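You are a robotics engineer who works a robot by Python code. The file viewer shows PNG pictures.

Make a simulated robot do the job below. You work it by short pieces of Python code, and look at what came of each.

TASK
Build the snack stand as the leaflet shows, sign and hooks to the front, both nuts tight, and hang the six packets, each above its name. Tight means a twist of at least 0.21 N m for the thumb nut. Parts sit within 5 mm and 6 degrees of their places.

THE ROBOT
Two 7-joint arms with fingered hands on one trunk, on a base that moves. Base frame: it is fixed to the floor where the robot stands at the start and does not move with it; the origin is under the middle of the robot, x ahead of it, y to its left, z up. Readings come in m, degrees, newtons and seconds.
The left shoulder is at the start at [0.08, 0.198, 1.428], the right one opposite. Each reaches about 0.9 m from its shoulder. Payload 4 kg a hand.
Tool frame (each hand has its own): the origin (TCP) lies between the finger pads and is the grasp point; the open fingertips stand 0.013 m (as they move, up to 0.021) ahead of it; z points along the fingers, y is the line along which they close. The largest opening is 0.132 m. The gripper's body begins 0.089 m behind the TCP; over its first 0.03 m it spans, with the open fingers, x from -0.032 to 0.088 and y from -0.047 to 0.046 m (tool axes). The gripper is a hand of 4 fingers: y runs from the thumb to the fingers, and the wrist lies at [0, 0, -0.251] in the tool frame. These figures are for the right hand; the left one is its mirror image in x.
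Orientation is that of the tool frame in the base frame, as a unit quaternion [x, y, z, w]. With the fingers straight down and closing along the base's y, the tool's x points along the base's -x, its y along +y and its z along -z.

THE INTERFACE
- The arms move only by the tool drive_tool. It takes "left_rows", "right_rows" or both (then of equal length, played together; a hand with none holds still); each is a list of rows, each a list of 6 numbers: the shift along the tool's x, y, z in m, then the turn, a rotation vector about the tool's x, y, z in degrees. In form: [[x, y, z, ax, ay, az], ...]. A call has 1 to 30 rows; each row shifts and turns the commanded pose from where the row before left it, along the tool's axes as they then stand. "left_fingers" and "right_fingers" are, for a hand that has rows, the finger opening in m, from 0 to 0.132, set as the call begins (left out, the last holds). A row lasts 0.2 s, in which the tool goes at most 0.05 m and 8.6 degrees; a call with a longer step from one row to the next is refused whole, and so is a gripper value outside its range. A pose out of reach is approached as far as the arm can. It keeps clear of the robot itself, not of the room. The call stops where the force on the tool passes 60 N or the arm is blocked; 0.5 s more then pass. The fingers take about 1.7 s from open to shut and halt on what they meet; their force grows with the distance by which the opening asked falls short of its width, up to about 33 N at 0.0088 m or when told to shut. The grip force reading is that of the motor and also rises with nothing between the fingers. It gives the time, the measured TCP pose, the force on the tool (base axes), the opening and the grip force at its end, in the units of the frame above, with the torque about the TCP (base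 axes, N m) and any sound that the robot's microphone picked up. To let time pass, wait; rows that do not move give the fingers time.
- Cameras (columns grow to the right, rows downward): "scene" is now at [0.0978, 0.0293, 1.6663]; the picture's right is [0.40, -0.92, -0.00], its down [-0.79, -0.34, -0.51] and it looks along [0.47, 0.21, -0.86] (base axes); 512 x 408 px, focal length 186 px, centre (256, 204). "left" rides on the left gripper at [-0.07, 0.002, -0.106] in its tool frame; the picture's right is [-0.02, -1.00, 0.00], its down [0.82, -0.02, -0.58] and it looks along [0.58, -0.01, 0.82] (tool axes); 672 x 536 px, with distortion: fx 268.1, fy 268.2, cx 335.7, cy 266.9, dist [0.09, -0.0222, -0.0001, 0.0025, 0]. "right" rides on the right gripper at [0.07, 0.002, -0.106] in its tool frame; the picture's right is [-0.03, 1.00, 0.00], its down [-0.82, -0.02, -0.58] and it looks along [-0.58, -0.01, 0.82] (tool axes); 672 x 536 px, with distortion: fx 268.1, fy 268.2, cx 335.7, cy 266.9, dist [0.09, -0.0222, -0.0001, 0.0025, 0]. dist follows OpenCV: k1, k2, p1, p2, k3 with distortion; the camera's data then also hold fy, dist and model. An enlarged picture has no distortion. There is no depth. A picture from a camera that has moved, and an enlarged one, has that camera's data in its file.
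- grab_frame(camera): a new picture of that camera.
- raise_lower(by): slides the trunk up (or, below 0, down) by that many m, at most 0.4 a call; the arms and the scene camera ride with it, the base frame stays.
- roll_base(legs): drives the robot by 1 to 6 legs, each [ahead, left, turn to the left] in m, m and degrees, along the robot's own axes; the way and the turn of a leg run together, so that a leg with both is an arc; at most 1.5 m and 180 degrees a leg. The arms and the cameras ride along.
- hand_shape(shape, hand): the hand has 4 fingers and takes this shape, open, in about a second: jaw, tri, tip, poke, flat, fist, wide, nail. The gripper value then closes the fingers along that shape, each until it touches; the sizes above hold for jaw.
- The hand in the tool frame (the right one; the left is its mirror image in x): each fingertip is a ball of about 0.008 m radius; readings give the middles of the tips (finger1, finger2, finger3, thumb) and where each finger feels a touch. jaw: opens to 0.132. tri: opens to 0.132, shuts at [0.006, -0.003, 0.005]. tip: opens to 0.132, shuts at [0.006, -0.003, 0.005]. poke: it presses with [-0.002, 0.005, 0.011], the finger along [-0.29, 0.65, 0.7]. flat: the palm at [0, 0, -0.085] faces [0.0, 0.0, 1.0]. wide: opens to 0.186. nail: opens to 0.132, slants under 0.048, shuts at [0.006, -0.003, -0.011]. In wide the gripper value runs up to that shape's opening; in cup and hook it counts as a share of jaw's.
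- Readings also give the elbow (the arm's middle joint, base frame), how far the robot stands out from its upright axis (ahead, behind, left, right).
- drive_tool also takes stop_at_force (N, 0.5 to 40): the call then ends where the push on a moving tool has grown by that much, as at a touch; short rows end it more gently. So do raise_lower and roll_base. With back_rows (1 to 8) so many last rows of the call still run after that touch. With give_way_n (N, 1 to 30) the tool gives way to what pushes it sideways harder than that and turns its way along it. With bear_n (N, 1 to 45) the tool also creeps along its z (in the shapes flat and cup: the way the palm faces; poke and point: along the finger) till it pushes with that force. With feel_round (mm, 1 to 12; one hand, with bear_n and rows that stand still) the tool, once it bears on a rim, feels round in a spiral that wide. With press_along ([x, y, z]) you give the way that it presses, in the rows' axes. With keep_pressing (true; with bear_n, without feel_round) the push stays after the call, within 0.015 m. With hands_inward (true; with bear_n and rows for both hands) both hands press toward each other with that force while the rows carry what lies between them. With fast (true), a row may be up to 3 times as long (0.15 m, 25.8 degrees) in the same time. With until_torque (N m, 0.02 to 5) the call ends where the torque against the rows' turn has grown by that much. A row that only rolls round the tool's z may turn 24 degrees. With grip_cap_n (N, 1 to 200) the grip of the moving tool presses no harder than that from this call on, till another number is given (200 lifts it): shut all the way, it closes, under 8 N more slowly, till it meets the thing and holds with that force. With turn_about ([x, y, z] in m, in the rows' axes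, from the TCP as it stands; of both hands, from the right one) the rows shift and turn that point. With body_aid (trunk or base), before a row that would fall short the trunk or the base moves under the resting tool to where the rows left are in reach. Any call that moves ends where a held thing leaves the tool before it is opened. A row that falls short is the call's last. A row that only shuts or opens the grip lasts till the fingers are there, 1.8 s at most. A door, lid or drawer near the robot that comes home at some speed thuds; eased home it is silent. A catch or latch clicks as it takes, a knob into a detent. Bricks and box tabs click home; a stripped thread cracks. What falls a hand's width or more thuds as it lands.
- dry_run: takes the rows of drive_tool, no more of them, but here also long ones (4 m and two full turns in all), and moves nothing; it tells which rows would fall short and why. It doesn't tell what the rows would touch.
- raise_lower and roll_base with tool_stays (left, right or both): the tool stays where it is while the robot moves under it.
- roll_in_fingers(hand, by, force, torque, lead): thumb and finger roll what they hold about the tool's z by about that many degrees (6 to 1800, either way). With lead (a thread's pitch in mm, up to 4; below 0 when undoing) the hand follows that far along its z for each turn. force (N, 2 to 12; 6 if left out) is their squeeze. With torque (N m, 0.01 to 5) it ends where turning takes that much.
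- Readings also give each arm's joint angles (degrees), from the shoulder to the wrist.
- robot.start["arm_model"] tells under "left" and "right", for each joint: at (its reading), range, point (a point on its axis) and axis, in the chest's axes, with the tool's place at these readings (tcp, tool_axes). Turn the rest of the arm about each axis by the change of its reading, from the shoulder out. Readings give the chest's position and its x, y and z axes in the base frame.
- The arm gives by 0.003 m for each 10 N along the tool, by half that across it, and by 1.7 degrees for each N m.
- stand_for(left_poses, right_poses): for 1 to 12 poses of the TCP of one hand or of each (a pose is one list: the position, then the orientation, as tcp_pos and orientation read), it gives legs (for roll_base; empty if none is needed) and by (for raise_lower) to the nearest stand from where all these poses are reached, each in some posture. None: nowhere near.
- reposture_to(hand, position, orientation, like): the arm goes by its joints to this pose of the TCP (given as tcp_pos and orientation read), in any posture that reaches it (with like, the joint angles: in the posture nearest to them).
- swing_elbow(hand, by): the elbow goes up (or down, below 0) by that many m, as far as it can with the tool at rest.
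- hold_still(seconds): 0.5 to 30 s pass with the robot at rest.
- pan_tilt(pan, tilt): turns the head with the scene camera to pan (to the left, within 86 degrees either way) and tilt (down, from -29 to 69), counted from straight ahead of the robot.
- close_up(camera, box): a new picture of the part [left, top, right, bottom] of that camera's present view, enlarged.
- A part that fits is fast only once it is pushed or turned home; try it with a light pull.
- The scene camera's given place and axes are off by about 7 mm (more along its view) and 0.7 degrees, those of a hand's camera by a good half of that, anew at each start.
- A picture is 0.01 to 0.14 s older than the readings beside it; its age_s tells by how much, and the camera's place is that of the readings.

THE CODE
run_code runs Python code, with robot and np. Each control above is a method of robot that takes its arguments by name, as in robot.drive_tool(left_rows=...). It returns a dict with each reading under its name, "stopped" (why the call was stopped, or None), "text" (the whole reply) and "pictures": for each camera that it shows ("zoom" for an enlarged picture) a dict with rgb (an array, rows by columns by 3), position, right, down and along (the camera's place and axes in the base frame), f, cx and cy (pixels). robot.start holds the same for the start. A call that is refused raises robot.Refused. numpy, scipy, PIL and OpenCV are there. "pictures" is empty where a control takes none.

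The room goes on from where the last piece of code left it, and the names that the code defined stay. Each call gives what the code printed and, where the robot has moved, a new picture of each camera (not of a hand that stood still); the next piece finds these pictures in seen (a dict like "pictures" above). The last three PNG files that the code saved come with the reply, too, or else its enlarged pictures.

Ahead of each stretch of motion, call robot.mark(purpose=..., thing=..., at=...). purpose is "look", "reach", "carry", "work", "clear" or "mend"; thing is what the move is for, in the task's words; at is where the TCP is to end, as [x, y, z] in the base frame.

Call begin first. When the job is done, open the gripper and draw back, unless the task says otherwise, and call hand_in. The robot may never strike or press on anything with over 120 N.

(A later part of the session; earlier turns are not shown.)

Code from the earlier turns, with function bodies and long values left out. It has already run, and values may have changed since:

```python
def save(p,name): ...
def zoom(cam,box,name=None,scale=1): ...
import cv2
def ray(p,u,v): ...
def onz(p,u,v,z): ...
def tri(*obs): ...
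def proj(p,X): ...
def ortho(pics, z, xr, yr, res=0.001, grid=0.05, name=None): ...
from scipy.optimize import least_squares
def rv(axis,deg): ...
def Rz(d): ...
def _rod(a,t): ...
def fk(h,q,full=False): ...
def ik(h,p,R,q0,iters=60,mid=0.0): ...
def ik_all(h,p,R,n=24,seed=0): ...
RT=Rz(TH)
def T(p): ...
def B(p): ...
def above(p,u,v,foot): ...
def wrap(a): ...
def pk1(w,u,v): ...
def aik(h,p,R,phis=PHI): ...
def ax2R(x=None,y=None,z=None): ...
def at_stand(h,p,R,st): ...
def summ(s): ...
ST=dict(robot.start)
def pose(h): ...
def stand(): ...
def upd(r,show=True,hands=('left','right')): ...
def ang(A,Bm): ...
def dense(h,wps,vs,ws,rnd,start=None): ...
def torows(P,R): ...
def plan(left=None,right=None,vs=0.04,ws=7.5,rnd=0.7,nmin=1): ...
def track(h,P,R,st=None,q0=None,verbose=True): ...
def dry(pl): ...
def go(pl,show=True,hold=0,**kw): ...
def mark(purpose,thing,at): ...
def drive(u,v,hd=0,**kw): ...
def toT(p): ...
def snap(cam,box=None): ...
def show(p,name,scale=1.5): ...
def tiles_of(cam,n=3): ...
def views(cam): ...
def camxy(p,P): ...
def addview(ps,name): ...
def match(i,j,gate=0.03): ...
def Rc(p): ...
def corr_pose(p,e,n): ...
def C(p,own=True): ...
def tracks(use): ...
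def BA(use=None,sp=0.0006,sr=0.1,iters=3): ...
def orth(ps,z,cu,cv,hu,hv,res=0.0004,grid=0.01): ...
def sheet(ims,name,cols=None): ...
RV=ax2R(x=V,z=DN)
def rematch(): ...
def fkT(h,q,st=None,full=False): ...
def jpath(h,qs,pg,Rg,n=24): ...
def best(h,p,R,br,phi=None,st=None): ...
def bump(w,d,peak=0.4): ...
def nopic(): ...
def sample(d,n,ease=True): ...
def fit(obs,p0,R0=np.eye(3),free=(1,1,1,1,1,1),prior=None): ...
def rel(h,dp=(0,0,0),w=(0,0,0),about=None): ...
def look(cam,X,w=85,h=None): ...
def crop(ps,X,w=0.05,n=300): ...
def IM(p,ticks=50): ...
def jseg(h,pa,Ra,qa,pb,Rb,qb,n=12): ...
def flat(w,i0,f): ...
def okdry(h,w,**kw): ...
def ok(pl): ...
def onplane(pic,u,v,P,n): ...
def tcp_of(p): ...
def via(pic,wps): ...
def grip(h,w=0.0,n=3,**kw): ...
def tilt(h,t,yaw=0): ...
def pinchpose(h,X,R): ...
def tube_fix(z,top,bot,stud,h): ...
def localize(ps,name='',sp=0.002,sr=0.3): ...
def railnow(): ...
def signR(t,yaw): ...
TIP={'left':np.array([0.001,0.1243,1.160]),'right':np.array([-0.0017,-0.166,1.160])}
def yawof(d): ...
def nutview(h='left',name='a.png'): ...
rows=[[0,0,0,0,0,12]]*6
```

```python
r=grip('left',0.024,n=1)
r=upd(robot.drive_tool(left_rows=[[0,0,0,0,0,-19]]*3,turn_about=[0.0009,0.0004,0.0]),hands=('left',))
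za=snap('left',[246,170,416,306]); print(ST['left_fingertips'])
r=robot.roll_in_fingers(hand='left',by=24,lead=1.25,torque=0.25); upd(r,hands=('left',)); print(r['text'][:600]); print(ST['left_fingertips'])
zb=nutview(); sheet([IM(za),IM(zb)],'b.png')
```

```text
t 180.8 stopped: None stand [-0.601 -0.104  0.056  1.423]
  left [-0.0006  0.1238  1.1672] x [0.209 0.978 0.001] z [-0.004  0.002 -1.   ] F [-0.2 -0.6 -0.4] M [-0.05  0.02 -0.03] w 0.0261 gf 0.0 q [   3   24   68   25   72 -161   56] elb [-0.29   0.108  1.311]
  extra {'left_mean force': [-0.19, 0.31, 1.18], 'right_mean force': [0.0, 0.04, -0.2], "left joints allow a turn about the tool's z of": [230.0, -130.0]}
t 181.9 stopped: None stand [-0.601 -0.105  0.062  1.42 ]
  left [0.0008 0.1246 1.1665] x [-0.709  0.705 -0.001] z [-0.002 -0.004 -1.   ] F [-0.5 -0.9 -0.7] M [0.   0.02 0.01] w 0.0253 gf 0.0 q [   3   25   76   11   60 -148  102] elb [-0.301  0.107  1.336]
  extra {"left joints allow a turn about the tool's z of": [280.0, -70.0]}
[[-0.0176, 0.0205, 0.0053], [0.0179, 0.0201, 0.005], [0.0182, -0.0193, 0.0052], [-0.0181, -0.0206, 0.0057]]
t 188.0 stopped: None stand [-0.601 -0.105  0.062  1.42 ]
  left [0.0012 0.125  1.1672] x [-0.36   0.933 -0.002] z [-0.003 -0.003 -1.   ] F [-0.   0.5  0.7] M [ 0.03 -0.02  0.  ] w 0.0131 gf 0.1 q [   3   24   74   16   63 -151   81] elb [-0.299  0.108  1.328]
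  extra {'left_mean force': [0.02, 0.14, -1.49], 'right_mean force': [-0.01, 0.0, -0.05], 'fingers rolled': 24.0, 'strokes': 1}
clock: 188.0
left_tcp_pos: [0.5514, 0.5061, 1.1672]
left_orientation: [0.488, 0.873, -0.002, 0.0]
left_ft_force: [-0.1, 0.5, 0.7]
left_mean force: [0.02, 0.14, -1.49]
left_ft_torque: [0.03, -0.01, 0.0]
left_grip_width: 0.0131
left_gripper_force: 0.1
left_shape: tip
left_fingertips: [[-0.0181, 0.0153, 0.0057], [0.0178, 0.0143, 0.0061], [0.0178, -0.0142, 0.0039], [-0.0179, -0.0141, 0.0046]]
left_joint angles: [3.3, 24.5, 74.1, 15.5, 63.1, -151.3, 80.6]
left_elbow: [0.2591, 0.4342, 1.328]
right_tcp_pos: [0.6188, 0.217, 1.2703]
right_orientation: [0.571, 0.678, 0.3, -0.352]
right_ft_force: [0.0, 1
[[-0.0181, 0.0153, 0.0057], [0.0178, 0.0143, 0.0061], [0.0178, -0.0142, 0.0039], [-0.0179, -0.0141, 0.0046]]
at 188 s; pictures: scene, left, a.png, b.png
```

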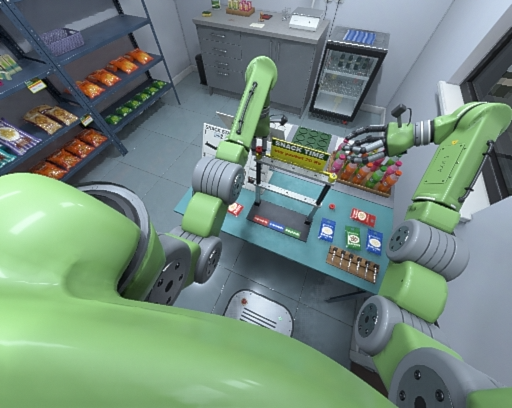

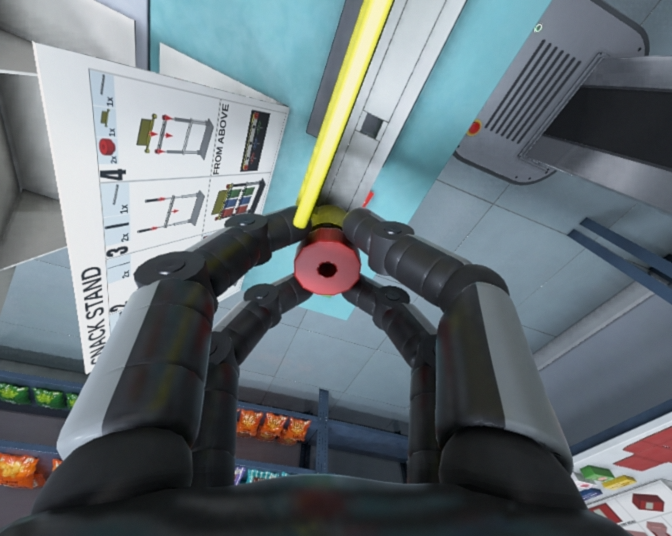

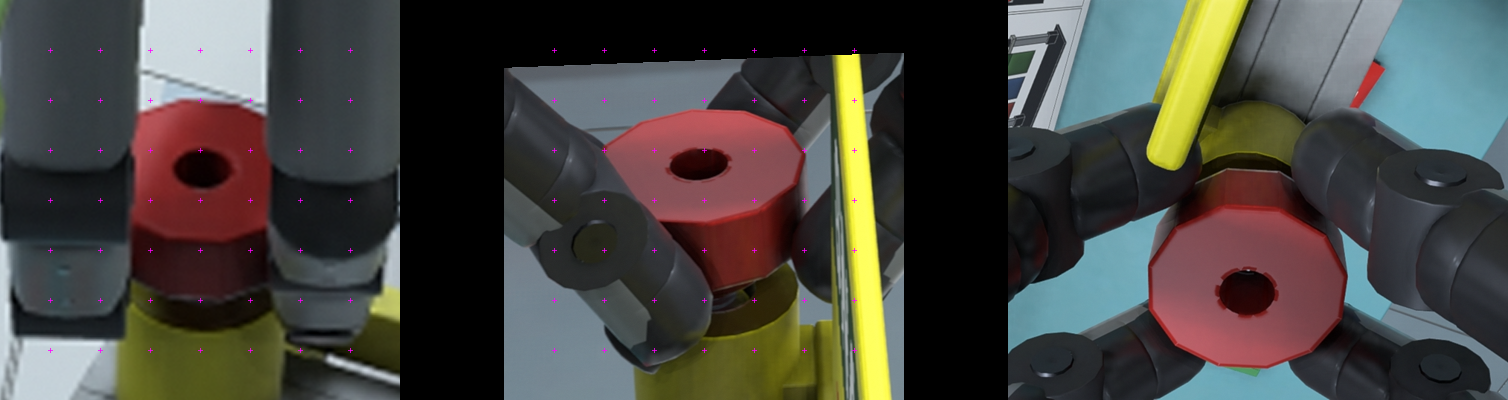

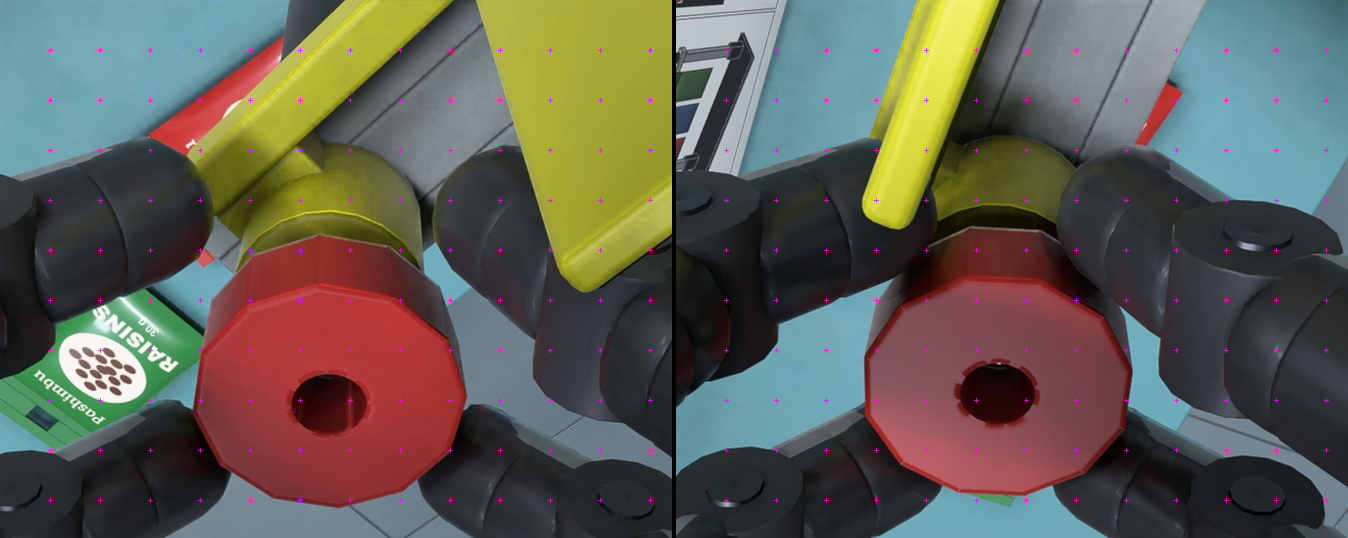

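```python
def psi(h): x=pose(h)[1][:,0]; return np.degrees(np.arctan2(-x[0],x[1]))
def hole_z(cam,h,zguess=1.168):
    X=np.r_[TIP[h][:2],zguess]; c=crop(look(cam,X,60 if cam!='scene' else 40),X,0.03,240); g=c['rgb'].astype(float)
    m=(cv2.GaussianBlur(g[:,:,0],(0,0),1.5)<55).astype(np.uint8); n,l,st_,ce=cv2.connectedComponentsWithStats(m)
    k=[i for i in range(1,n) if 400<st_[i,4]<5000 and abs(ce[i][0]-120)<35 and abs(ce[i][1]-120)<70]
    if not k: return None,c
    i=min(k,key=lambda i:np.hypot(*(ce[i]-120))); return round(float(above(c,ce[i][0],ce[i][1],X)[2]),4),c
TOT={'left':96.,'right':0.}
def back(h,to,dz=0.0,dxy=(0,0),opened=False):
    a=psi(h)-to; n=max(1,int(np.ceil(abs(a)/22))); R=pose(h)[1]; d=R.T@np.array([dxy[0],dxy[1],dz])
    first=[] if opened else [[0]*6,[0]*6]
    rows=first+[[0,0,0,0,0,a/n]]*n
    if np.linalg.norm(d)>1e-5: rows=first+[list(map(float,d))+[0,0,0]]+rows[len(first):]
    return upd(robot.drive_tool(**{h+'_rows':rows,h+'_fingers':0.023}),False)
def fwd(h,to,tq=0.10,step=13,push=0.0007,cap=9):
    a=psi(h)-to; n=int(np.ceil(a/step)); p0=psi(h)
    upd(robot.drive_tool(**{h+'_rows':[[0]*6]*2,h+'_fingers':0.0},grip_cap_n=cap),False); m0=ST[h+'_ft_torque'][2]
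    r=upd(robot.drive_tool(**{h+'_rows':[[0,0,push/n,0,0,a/n]]*n},until_torque=tq),False); TOT[h]+=p0-psi(h)
    print(h,'turned %.0f total %.0f'%(p0-psi(h),TOT[h]),'tcp',pose(h)[0],'F',np.round(RT.T@ST[h+'_ft_force'],1),'Mz',m0,ST[h+'_ft_torque'][2],'gf',ST[h+'_gripper_force'],r['stopped'],r.get('sound'))
    return r
ims=[]
back('left',62,opened=True); z,c=hole_z('right','left'); print(z); ims.append(IM(c,0))
for i in range(4):
    r=fwd('left',-11)
    if r['stopped']: break
    back('left',62,dz=0.00045); z,c=hole_z('right','left'); print('  nut top',z); ims.append(IM(c,0))
sheet(ims,'a.png')
```

```text
None
left turned 73 total 169 tcp [0.0011 0.124  1.1667] F [-0.4  0.5  0.2] Mz 0.03 -0.02 gf 9.0 None None
  nut top None
left turned 73 total 242 tcp [0.0024 0.1253 1.1665] F [-0.  -0.2 -0.6] Mz 0.04 0.02 gf 6.5 None None
  nut top None
left turned 73 total 315 tcp [0.     0.1247 1.1658] F [-0.3 -0.3 -0.4] Mz -0.04 0.02 gf 8.9 None None
  nut top None
left turned 73 total 388 tcp [0.0004 0.1249 1.1656] F [ 0.5 -0.2  0.5] Mz 0.06 0.05 gf 9.4 None None
  nut top None
at 215 s; pictures: scene, left, a.png
```

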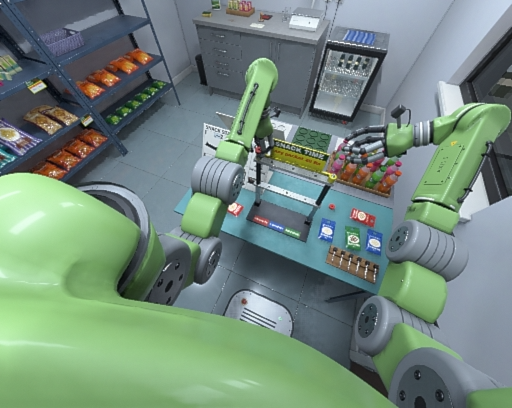

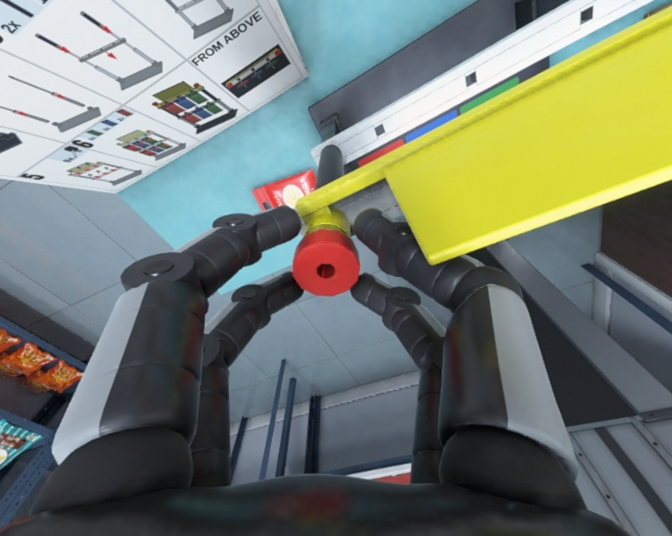

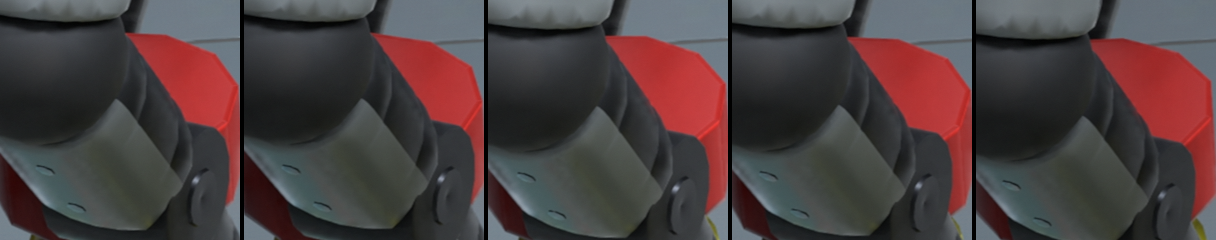

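```python
za=snap('left',[246,170,416,306]); sheet([IM(za)],'a.png'); pp,Rp=tcp_of(za); print(pp,psi('left'))
for ps_ in(-38,0,45,75,85):
    R=Rz(ps_)@RV; print(ps_,summ(at_stand('left',np.array([0.001,0.1243,1.165])+0.018*R[:,0],R,stand())))
```

```text
[-0.0006  0.1248  1.1669] 61.89432173009435
-38  +[12..20]m13 -[12..20]m13
0  +[12..20]m12 -[12..20]m12
45  +[16..20]m10 -[16..20]m10
75  +[16..16]m2 -[16..20]m9
85  +[16..20]m9 -[16..20]m9
at 215 s; pictures: a.png
```

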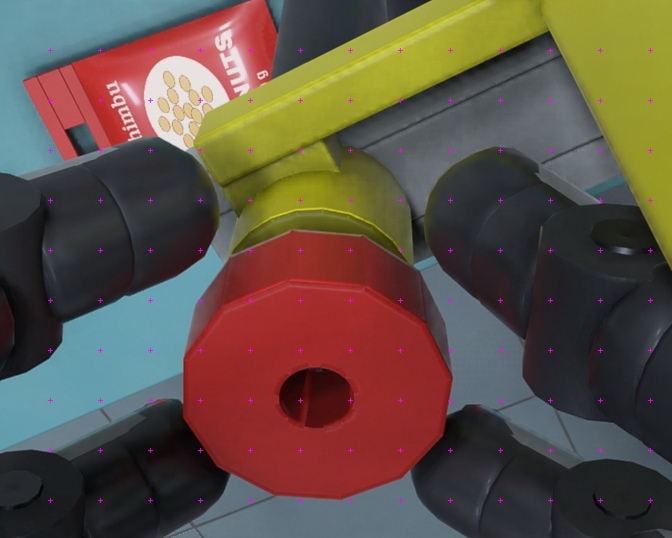

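```python
nt=Rp.T@(onplane(C(za),317,398,pp-0.0042*Rp[:,2],Rp[:,2])-pp); print(nt)
AX={'left':[-0.018,0.0003,0.0],'right':[0.018,0.0003,0.0]}
def back(h,to,shift=None,wait=2):
    a=psi(h)-to; n=max(1,int(np.ceil(abs(a)/21))); rows=[[0]*6]*wait
    if shift is not None: rows=rows+[[float(x)/2 for x in shift]+[0,0,0]]*2
    rows=rows+[[0,0,0,0,0,a/n]]*n
    return upd(robot.drive_tool(**{h+'_rows':rows,h+'_fingers':0.040},turn_about=AX[h]),False)
def fwd(h,to,tq=0.10,step=17,lead=0.00125,cap=14):
    a=psi(h)-to; n=int(np.ceil(a/step)); p0=psi(h)
    upd(robot.drive_tool(**{h+'_rows':[[0]*6]*2,h+'_fingers':0.0},grip_cap_n=cap),False); m0=ST[h+'_ft_torque'][2]; t0=ST.get(h+'_touch')
    r=upd(robot.drive_tool(**{h+'_rows':[[0,0,lead*a/360/n,0,0,a/n]]*n},until_torque=tq,turn_about=AX[h]),False); TOT[h]+=p0-psi(h)
    p,R=pose(h); print(h,'t',ST['clock'],'turned %.0f total %.0f'%(p0-psi(h),TOT[h]),'axis',p+R@AX[h],'F',np.round(RT.T@ST[h+'_ft_force'],1),'Mz',m0,ST[h+'_ft_torque'][2],'gf',ST[h+'_gripper_force'],r['stopped'],[k for k in r if 'sound' in k or 'hear' in k],np.round([x for x in r.get(h+'_touch',[]) if x],3).tolist())
    return r
back('left',80,shift=[nt[0]+0.018,nt[1]-0.0003,-0.0022],wait=2)
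a1=snap('left'); za=snap('left',[246,140,416,276])
r=fwd('left',-33,step=12)
a2=snap('left'); sheet([IM(a1,0),IM(za),IM(a2,0)],'a.png',2)
```

```text
[ 0.0003  0.0001 -0.0042]
Traceback (most recent call last):
  File "code91", line 15, in <module>
    back('left',80,shift=[nt[0]+0.018,nt[1]-0.0003,-0.0022],wait=2)
    ~~~~^^^^^^^^^^^^^^^^^^^^^^^^^^^^^^^^^^^^^^^^^^^^^^^^^^^^^^^^^^^
  File "code91", line 8, in back
    return upd(robot.drive_tool(**{h+'_rows':rows,h+'_fingers':0.040},turn_about=AX[h]),False)
               ~~~~~~~~~~~~~~~~^^^^^^^^^^^^^^^^^^^^^^^^^^^^^^^^^^^^^^^^^^^^^^^^^^^^^^^^
Refused: row 5 steps farther than a row can; nothing moved
at 215 s; pictures: scene
```

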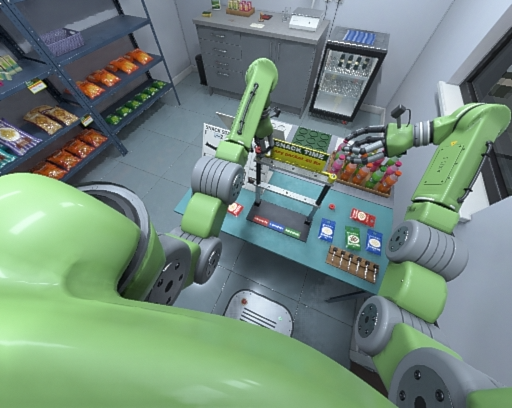

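```python
def back(h,to,d=(0,0,0),opened=False):
    a=psi(h)-to; n=max(1,int(np.ceil(abs(a)/21))); rows=[] if opened else [[0]*6]
    if np.linalg.norm(d)>1e-5: rows=rows+[[float(x) for x in d]+[0,0,0]]
    return upd(robot.drive_tool(**{h+'_rows':rows+[[0,0,0,0,0,a/n]]*n,h+'_fingers':0.022}),False)
def fwd(h,to,tq=0.10,step=13,lead=0.00125,cap=9):
    a=psi(h)-to; n=int(np.ceil(a/step)); p0=psi(h)
    r=upd(robot.drive_tool(**{h+'_rows':[[0]*6]*2+[[0,0,lead*a/360/n,0,0,a/n]]*n,h+'_fingers':0.0},grip_cap_n=cap,until_torque=tq),False); TOT[h]+=p0-psi(h)
    print(h,'t',ST['clock'],'turned %.0f total %.0f'%(p0-psi(h),TOT[h]),'tcp',pose(h)[0],'F',np.round(RT.T@ST[h+'_ft_force'],1),'Mz',ST[h+'_ft_torque'][2],'gf',ST[h+'_gripper_force'],r['stopped'],{k:v for k,v in r.items() if k not in robot.start and not any(s in k for s in('touch','mean force','joints allow'))})
    return r
for i in range(6):
    r=fwd('left',-12)
    if r['stopped']: break
    back('left',63)
za=nutview(); sheet([IM(za)],'b.png')
```

```text
left t 218.4 turned 74 total 462 tcp [-0.0001  0.1246  1.1658] F [ 0.  -0.3 -0.5] Mz 0.03 gf 6.3 None {}
left t 223.7 turned 75 total 537 tcp [0.0017 0.1259 1.1661] F [0.3 0.  0. ] Mz 0.03 gf 9.3 None {}
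left t 229.5 turned 75 total 613 tcp [0.001  0.124  1.1655] F [ 0.1  0.5 -1.5] Mz 0.03 gf 6.3 None {}
left t 235.0 turned 75 total 687 tcp [0.001  0.1261 1.1661] F [-0.  -0.2  0.8] Mz 0.03 gf 9.4 None {}
left t 240.7 turned 75 total 762 tcp [0.0011 0.1238 1.1662] F [-0.6  0.7 -0.8] Mz 0.03 gf 9.1 None {}
left t 246.5 turned 74 total 837 tcp [-0.      0.1249  1.1659] F [-0.2 -0.4 -1.5] Mz 0.01 gf 8.7 None {}
at 249 s; pictures: scene, a.png, b.png
```

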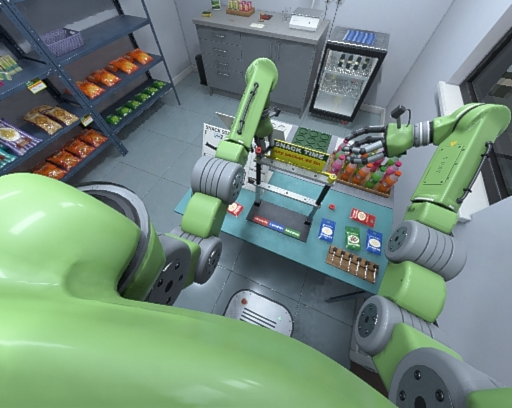

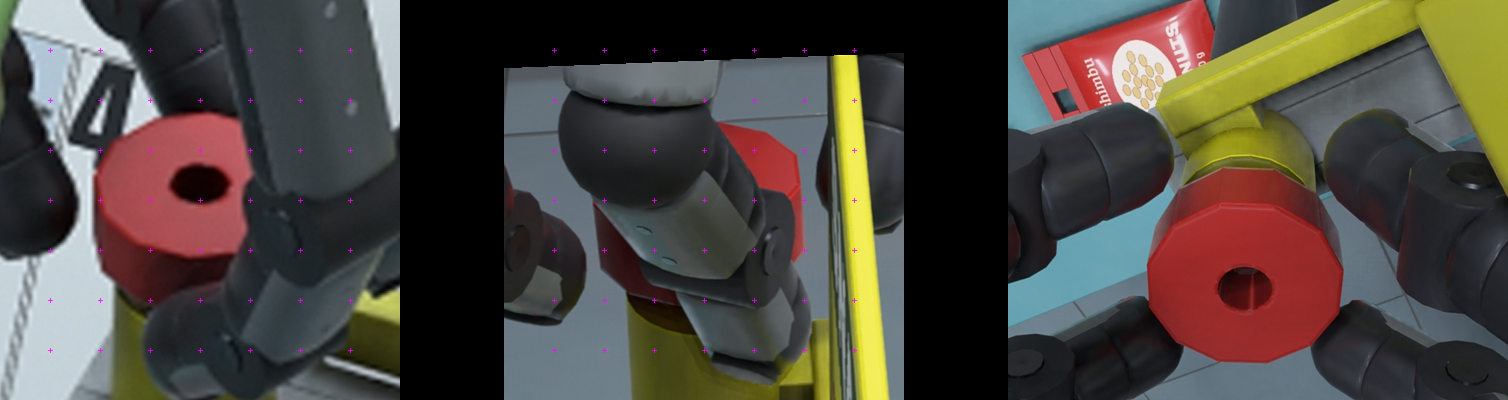

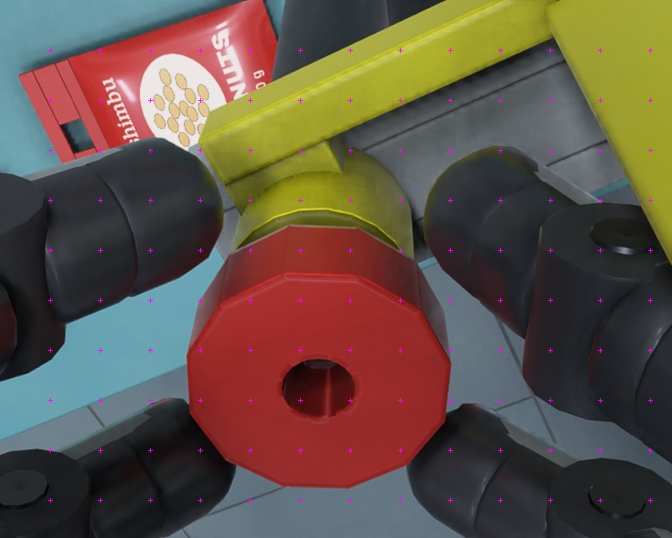

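```python
for i in range(8):
    r=fwd('left',-12,lead=0.0015)
    if r['stopped']: break
    back('left',63,d=(0,0,0.001) if i==0 else (0,0,0))
za=nutview(); sheet([IM(za)],'b.png')
```

```text
left t 251.5 turned 75 total 912 tcp [0.0007 0.1243 1.1669] F [-0.1 -0.5 -0.9] Mz 0.01 gf 9.0 None {}
left t 256.7 turned 76 total 988 tcp [0.0019 0.1243 1.1642] F [-0.3 -0.2 -0.1] Mz -0.01 gf 6.3 None {}
left t 263.1 turned 75 total 1063 tcp [0.0008 0.1247 1.1625] F [ 0.2 -0.2  0.2] Mz 0.04 gf 8.3 None {}
left t 268.4 turned 75 total 1138 tcp [0.0011 0.124  1.1633] F [ 0.   1.1 -0.1] Mz 0.04 gf 8.9 None {}
left t 273.4 turned 76 total 1214 tcp [-0.0002  0.1237  1.1615] F [ 0.2 -1.3  0.6] Mz 0.03 gf 9.0 None {}
left t 278.1 turned 76 total 1289 tcp [0.0011 0.1248 1.161 ] F [ 0.1 -0.6 -0.3] Mz 0.04 gf 8.5 None {}
left t 283.0 turned 76 total 1365 tcp [0.0013 0.1235 1.1606] F [-1.5  0.2  0.5] Mz 0.02 gf 6.3 None {}
left t 288.1 turned 76 total 1441 tcp [0.0011 0.1233 1.1598] F [-1.3 -0.8  1. ] Mz 0.04 gf 8.7 None {}
at 290 s; pictures: scene, left, a.png, b.png
```

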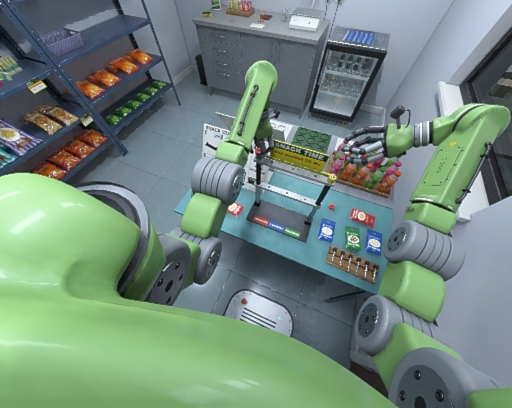

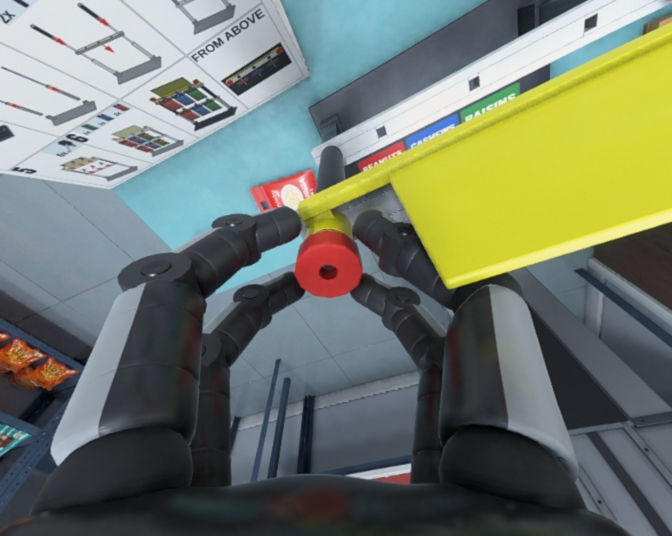

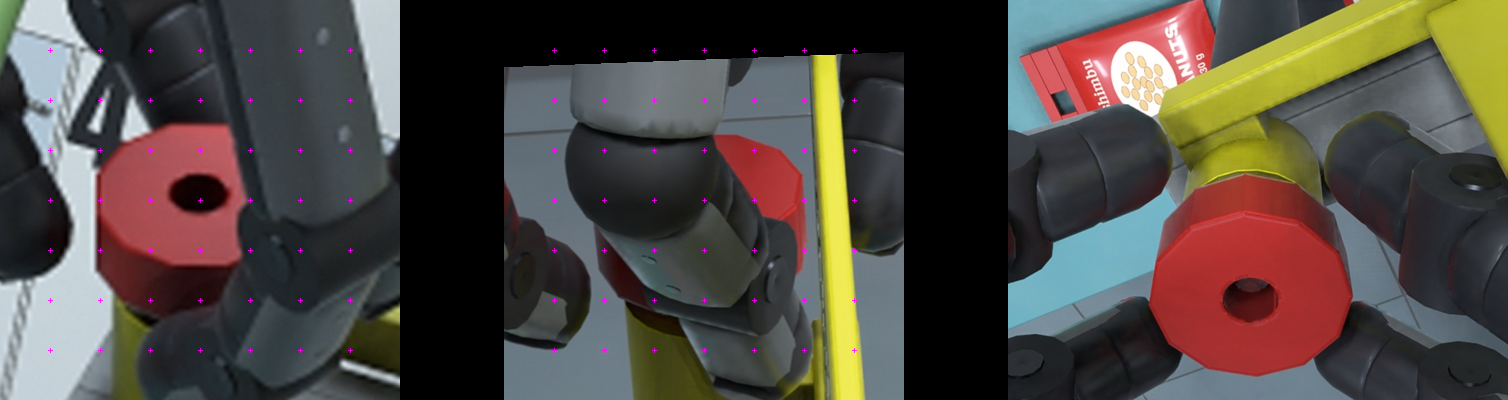

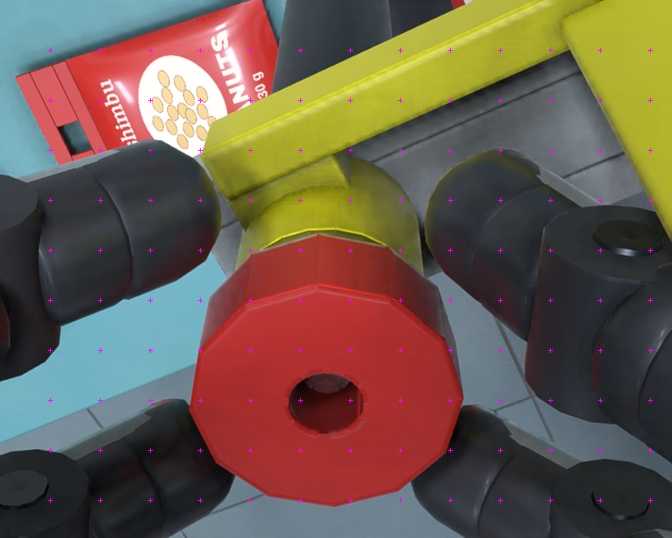

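```python
r=go(plan(left=[rel('left',[0,0,0.003])]),show=False)
for i in range(5):
    r=fwd('left',-12,lead=0.0,step=8,tq=0.12)
    if r['stopped']: break
    back('left',63)
za=nutview(); sheet([IM(za)],'b.png')
```

```text
left t 294.8 turned 75 total 1516 tcp [0.001  0.1246 1.1636] F [ 0.4 -0.2 -0.2] Mz 0.0 gf 6.6 None {}
left t 301.4 turned 75 total 1591 tcp [0.0011 0.1245 1.1622] F [ 0.5 -1.4 -2.2] Mz 0.05 gf 8.7 None {}
left t 307.6 turned 56 total 1647 tcp [0.0015 0.1239 1.1621] F [ 0.4 -1.1  0.7] Mz 0.08 gf 9.3 stopped in row 10 (left hand): the torque grew by the amount asked; the commanded pose is now the measured one {'stopped in row 10 (left hand)': 'the torque grew by the amount asked; the commanded pose is now the measured one'}
at 308 s; pictures: scene, left, a.png, b.png
```

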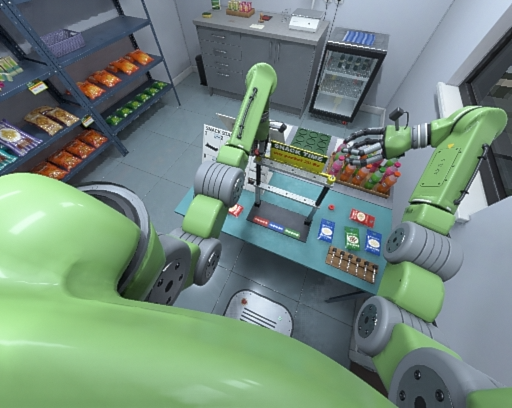

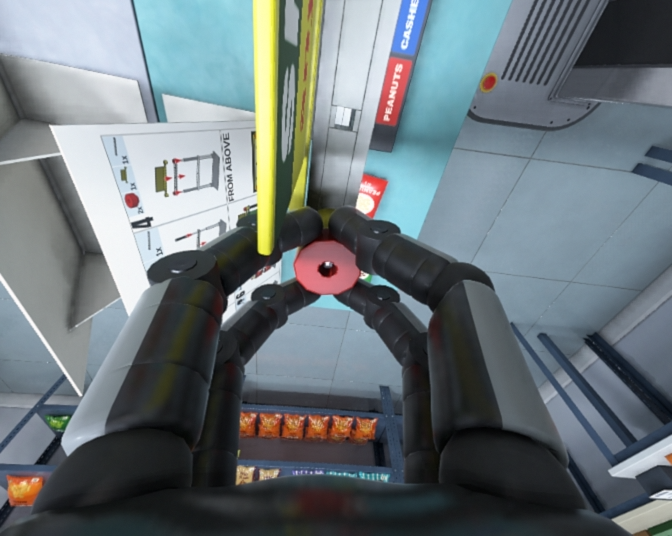

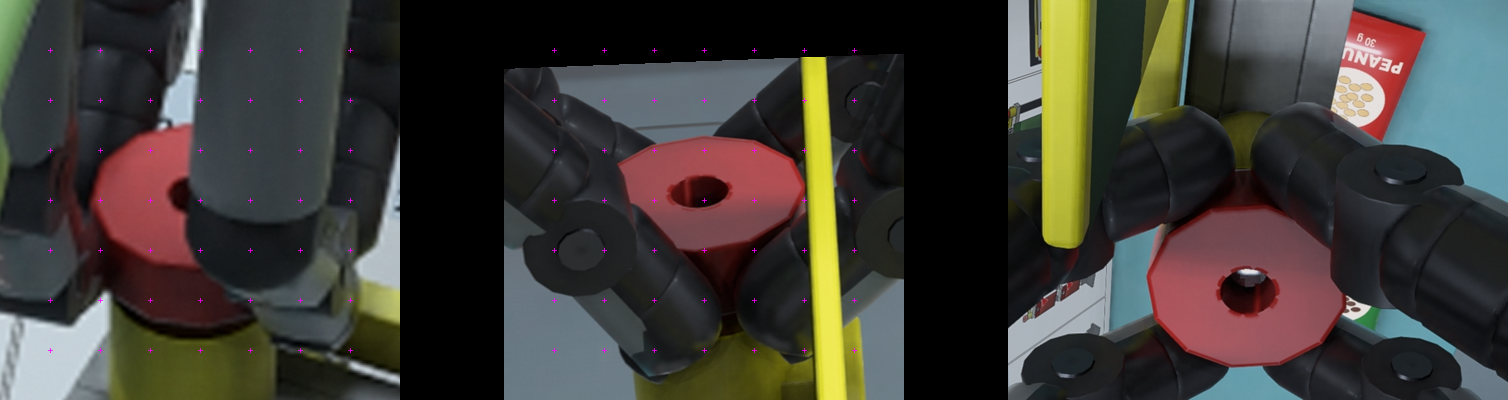

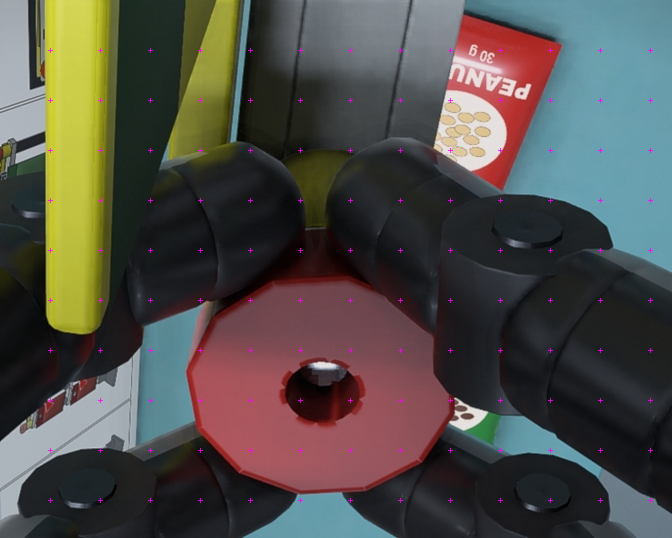

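```python
back('left',58)
def tighten(h,deg=60,tq=0.30,step=3,cap=20):
    upd(robot.drive_tool(**{h+'_rows':[[0]*6]*3,h+'_fingers':0.0},grip_cap_n=cap),False); m0=ST[h+'_ft_torque'][2]; p0=psi(h); n=int(deg/step)
    r=upd(robot.drive_tool(**{h+'_rows':[[0,0,0,0,0,step]]*n},until_torque=tq),hands=(h,)); print('start Mz',m0,'turned',p0-psi(h)); return r
za0=snap('left',[246,170,416,306])
r=tighten('left',66)
za=snap('left',[246,170,416,306]); sheet([IM(za0,0),IM(za,0)],'b.png'); print([ln for ln in r['text'].split('\n') if 'torque' in ln or 'sound' in ln or 'heard' in ln])
```

```text
t 318.0 stopped: stopped in row 19 (left hand): the torque grew by the amount asked; the commanded pose is now the measured one stand [-0.601 -0.103  0.056  1.433]
  left [0.0001 0.1246 1.1621] x [-0.127  0.992  0.001] z [-0.006  0.    -1.   ] F [ 2.3  0.7 -0.1] M [-0.04  0.03  0.13] w 0.0025 gf 20.0 q [   3   23   71   20   63 -151   67] elb [-0.298  0.106  1.328]
  extra {'left_touch': [[-0.0174, 0.0022, 0.0038], None, None, [-0.0167, -0.0026, -0.0023]], "left joints allow a turn about the tool's z of": [250.0, -110.0], 'stopped in row 19 (left hand)': 'the torque grew by the amount asked; the commanded pose is now the measured one'}
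start Mz 0.09 turned 50.61729860238007
['left_ft_torque: [-0.04, 0.02, 0.13]', 'right_ft_torque: [0.01, 0.02, 0.01]', 'stopped in row 19 (left hand): the torque grew by the amount asked; the commanded pose is now the measured one']
at 318 s; pictures: scene, left, b.png
```

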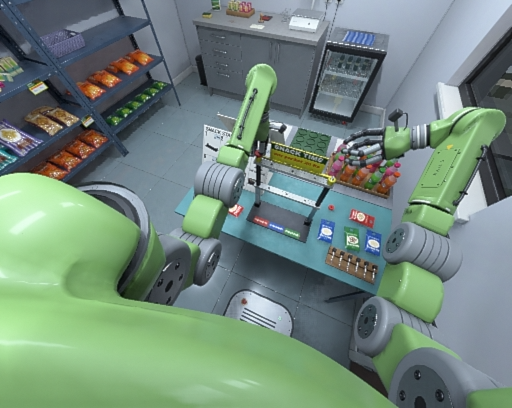

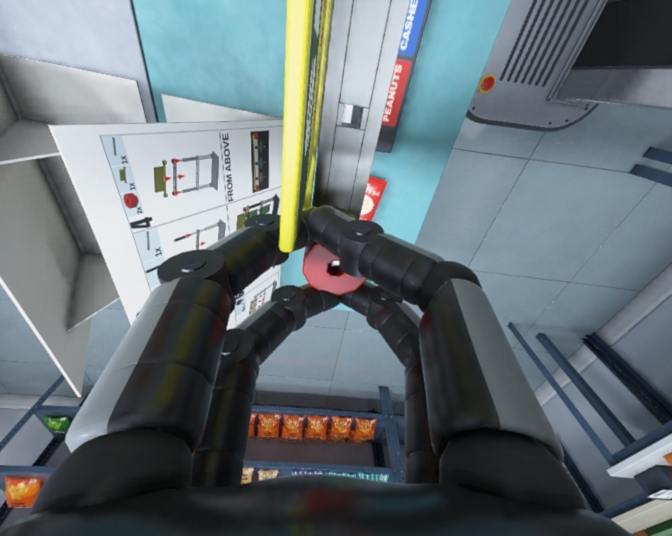

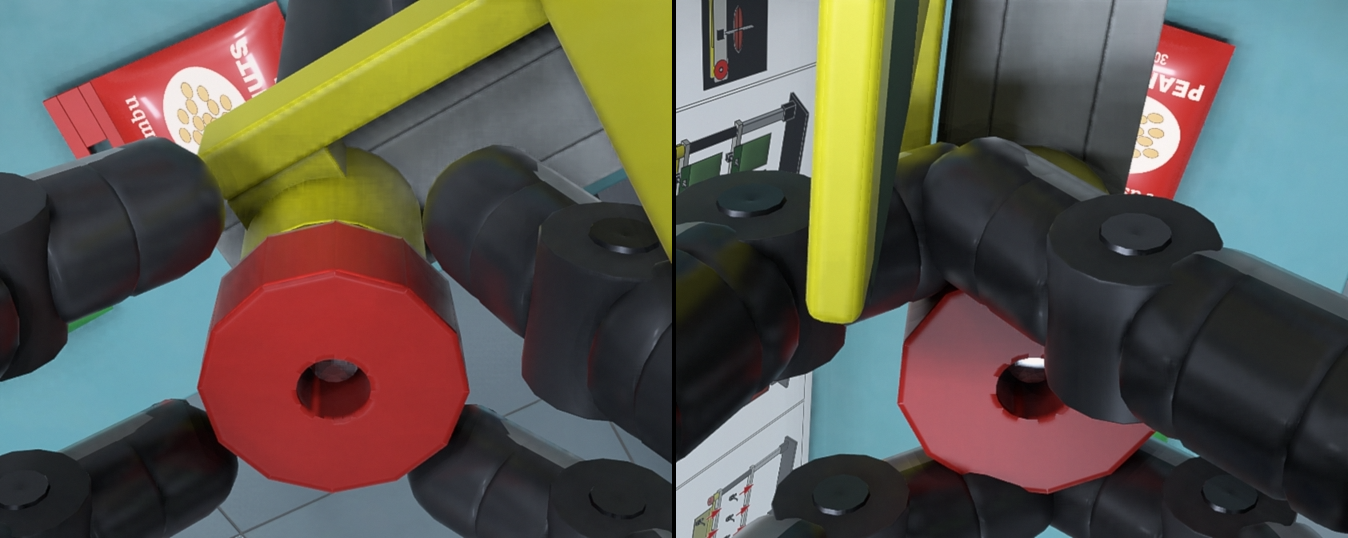

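```python
r=grip('left',0.042,n=2)
za=nutview(); sheet([IM(za)],'b.png'); print(psi('left'),tcp_of(za)[0])
```

```text
t 320.2 stopped: None stand [-0.601 -0.103  0.062  1.433]
  left [-0.001   0.1252  1.1637] x [-0.12   0.993  0.001] z [-0.008  0.    -1.   ] F [ 0.2  0.5 -0.2] M [-0.03  0.04 -0.01] w 0.0426 gf 0.1 q [   3   23   71   20   63 -152   66] elb [-0.297  0.108  1.326]
  extra {'left_mean force': [1.38, 1.0, 0.45], 'right_mean force': [0.08, 0.07, 0.12], "left joints allow a turn about the tool's z of": [250.0, -110.0]}
6.905773627403045 [0.0001 0.1249 1.1649]
at 320 s; pictures: scene, left, a.png, b.png
```

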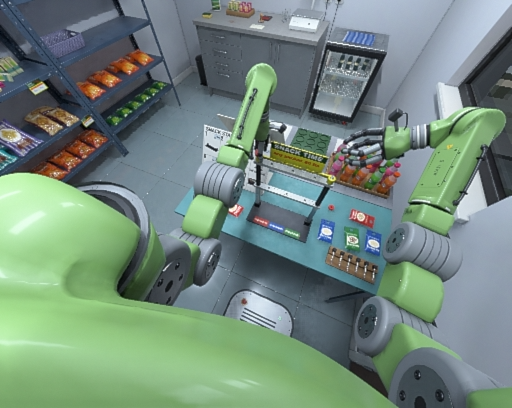

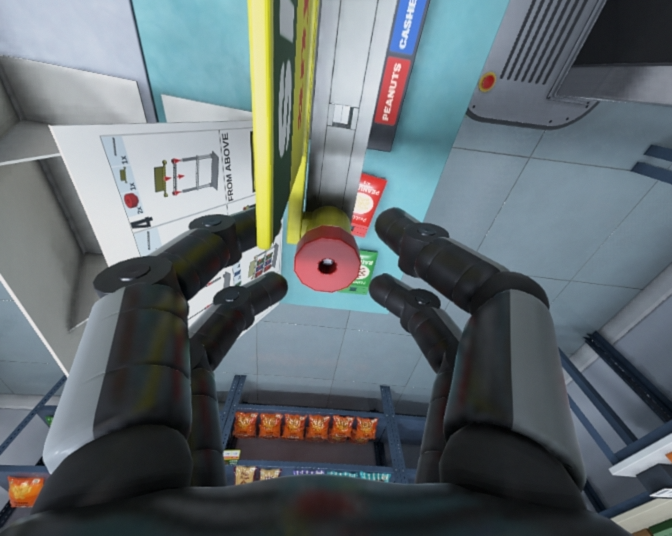

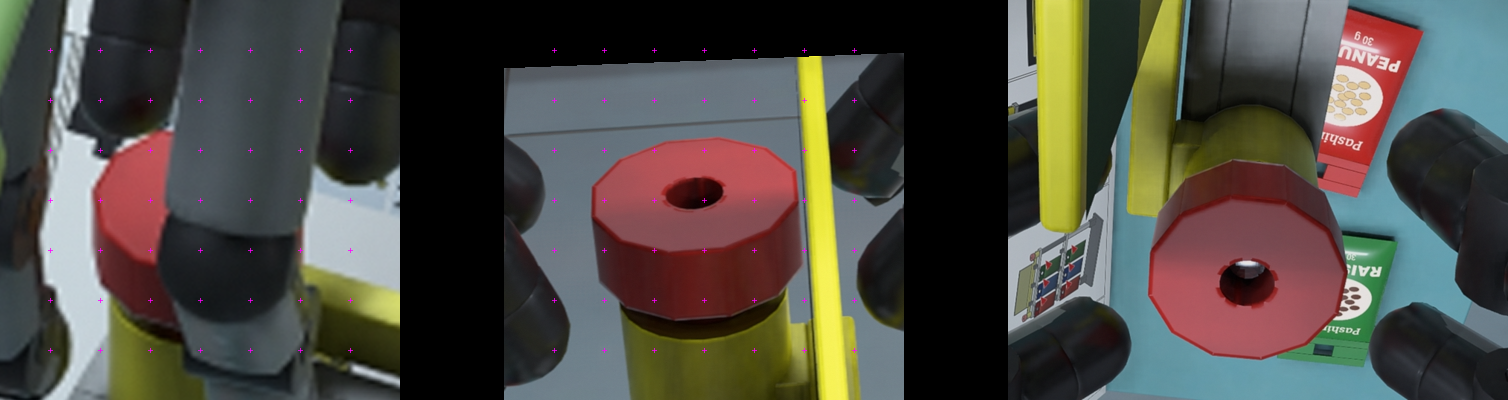

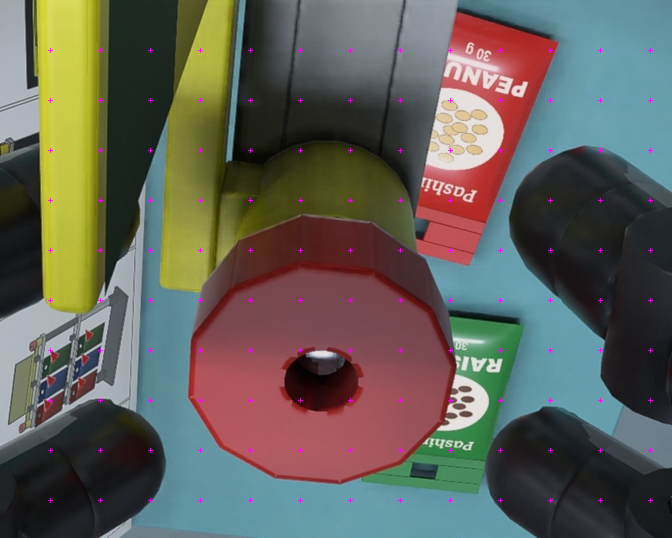

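```python
def nutpose(z,pts,ztop):
    P=np.array([onz(C(z),u,v,ztop) for u,v in pts])[:,:2]
    s=least_squares(lambda x:np.linalg.norm(P-x[:2],axis=1)-x[2],np.r_[P.mean(0),0.015]).x; d=P-s[:2]
    a=np.degrees(np.angle(np.exp(12j*np.arctan2(d[:,1],d[:,0])).mean()))/12
    print('centre',s[:2],'R',s[2],'corner angle mod 30',a); return s[:2],a,s[2]
c,a,rad=nutpose(za,[(302,264),(375,270),(432,309),(455,368),(337,482),(276,476),(220,446),(190,395),(194,336),(237,287)],1.166)
ps_=a+15+30*np.round((25-a-15)/30); print(ps_)
R=Rz(ps_)@RV; tgt=np.r_[c,1.1645]-R@np.array([-0.018,0.0003,0])
pl=plan(left=via(za,[(tgt,R)]),vs=0.01,nmin=3); assert ok(pl); r=go(pl)
r=grip('left',0.0,n=3,grip_cap_n=28); print(ST['left_fingertips'])
zb=snap('left',[246,130,416,266])
def axis_torque(h):
    p,R=pose(h); F=RT.T@ST[h+'_ft_force']; M=RT.T@ST[h+'_ft_torque']; return round(float((M-np.cross(R@AX[h],F))[2]),3)
print('axis torque',axis_torque('left')); sheet([IM(zb)],'b.png')
```

```text
centre [-0.0003  0.1249] R 0.01598667177650403 corner angle mod 30 14.979854354978444
29.979854354978443
t 322.4 stopped: None stand [-0.601 -0.103  0.062  1.433]
  left [-0.0101  0.1401  1.1606] x [-0.501  0.865 -0.002] z [ 0.002 -0.001 -1.   ] F [-0.  -0.7 -0.6] M [ 0.05  0.   -0.02] w 0.0426 gf 0.1 q [   5   19   78   15   59 -146   84] elb [-0.311  0.113  1.33 ]
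  extra {"left joints allow a turn about the tool's z of": [270.0, -90.0]}
t 323.9 stopped: None stand [-0.601 -0.103  0.062  1.433]
  left [-0.0101  0.1402  1.1607] x [-0.501  0.865 -0.003] z [ 0.004 -0.001 -1.   ] F [-0.7  0.3 -0.4] M [-0.02 -0.01  0.  ] w 0.0242 gf 0.1 q [   5   19   78   15   59 -146   84] elb [-0.311  0.113  1.33 ]
  extra {'left_mean force': [0.08, -0.05, -0.17], 'left_touch': [[-0.0184, 0.0157, 0.0055], None, None, None], 'right_mean force': [0.19, 0.04, -0.04], "left joints allow a turn about the tool's z of": [270.0, -90.0]}
[[-0.0178, 0.0241, 0.0051], [0.0172, 0.0119, 0.005], [0.0181, -0.0132, 0.0054], [-0.0185, -0.0235, 0.0044]]
axis torque 0.007
at 324 s; pictures: scene, left, b.png
```

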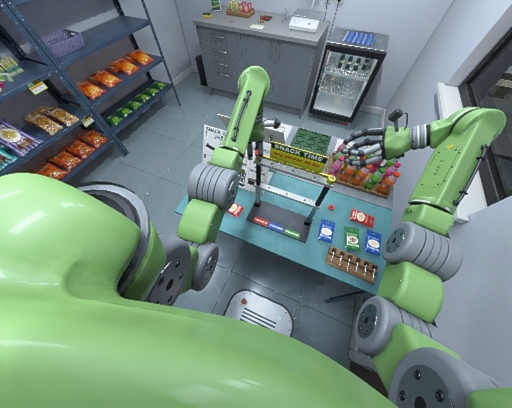

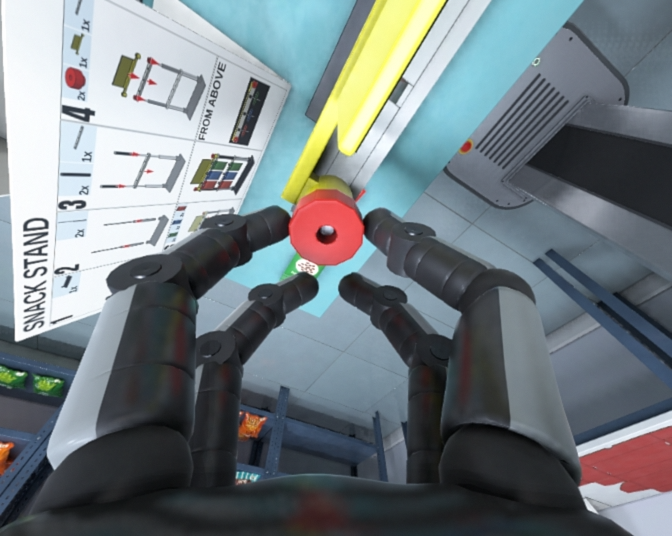

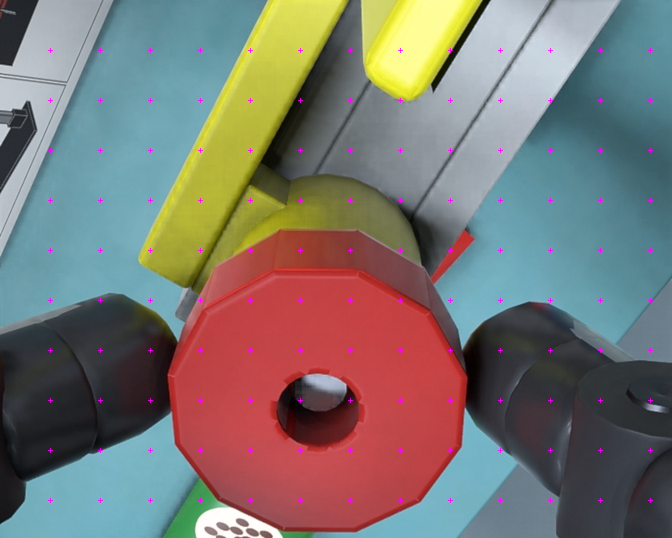

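```python
def twist(h,deg=48,tq=0.30,step=2):
    p0=psi(h); m0=axis_torque(h)
    r=upd(robot.drive_tool(**{h+'_rows':[[0,0,0,0,0,step]]*int(deg/step)},until_torque=tq,turn_about=AX[h]),hands=(h,)); print('axis torque',m0,'->',axis_torque(h),'turned',round(p0-psi(h),1)); return r
r=grip('left',0.0,n=3); print(ST['left_fingertips'],axis_torque('left'))
zb=snap('left',[246,130,416,300])
r=twist('left'); print(ST['left_fingertips'])
zc=snap('left',[246,130,416,300]); sheet([IM(zb,0),IM(zc,0)],'b.png')
```

```text
t 324.9 stopped: None stand [-0.601 -0.103  0.068  1.433]
  left [-0.0092  0.1409  1.1608] x [-0.502  0.865 -0.001] z [ 0.003  0.    -1.   ] F [ 0.1  1.8 -1. ] M [ 0.05 -0.03  0.06] w 0.0181 gf 13.3 q [   5   19   78   15   59 -146   84] elb [-0.311  0.113  1.33 ]
  extra {'left_mean force': [-0.08, 0.7, -0.06], 'left_touch': [[-0.0204, 0.017, 0.0042], None, None, [-0.0201, -0.0145, 0.0036]], 'right_mean force': [0.04, -0.11, -0.17], "left joints allow a turn about the tool's z of": [270.0, -90.0]}
[[-0.0176, 0.0211, 0.0046], [0.018, 0.004, 0.004], [0.0181, -0.0057, 0.0045], [-0.0171, -0.0199, 0.0037]] 0.041
t 330.0 stopped: stopped in row 15 (left hand): the torque grew by the amount asked; the commanded pose is now the measured one stand [-0.601 -0.103  0.068  1.433]
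  left [-0.001   0.142   1.1595] x [-0.061  0.998 -0.003] z [-0.    -0.003 -1.   ] F [ 0.7  0.4 -1. ] M [-0.   -0.02  0.27] w 0.0172 gf 27.8 q [   5   22   72   20   62 -150   60] elb [-0.297  0.116  1.326]
  extra {'left_touch': [[-0.0188, 0.015, 0.004], None, None, [-0.0197, -0.0145, 0.0041]], "left joints allow a turn about the tool's z of": [240.0, -120.0], 'stopped in row 15 (left hand)': 'the torque grew by the amount asked; the commanded pose is now the measured one'}
axis torque 0.041 -> 0.257 turned 26.6
[[-0.0177, 0.0196, 0.0041], [0.018, 0.004, 0.004], [0.0185, -0.0052, 0.0044], [-0.0195, -0.0194, 0.0039]]
at 330 s; pictures: scene, left, b.png
```

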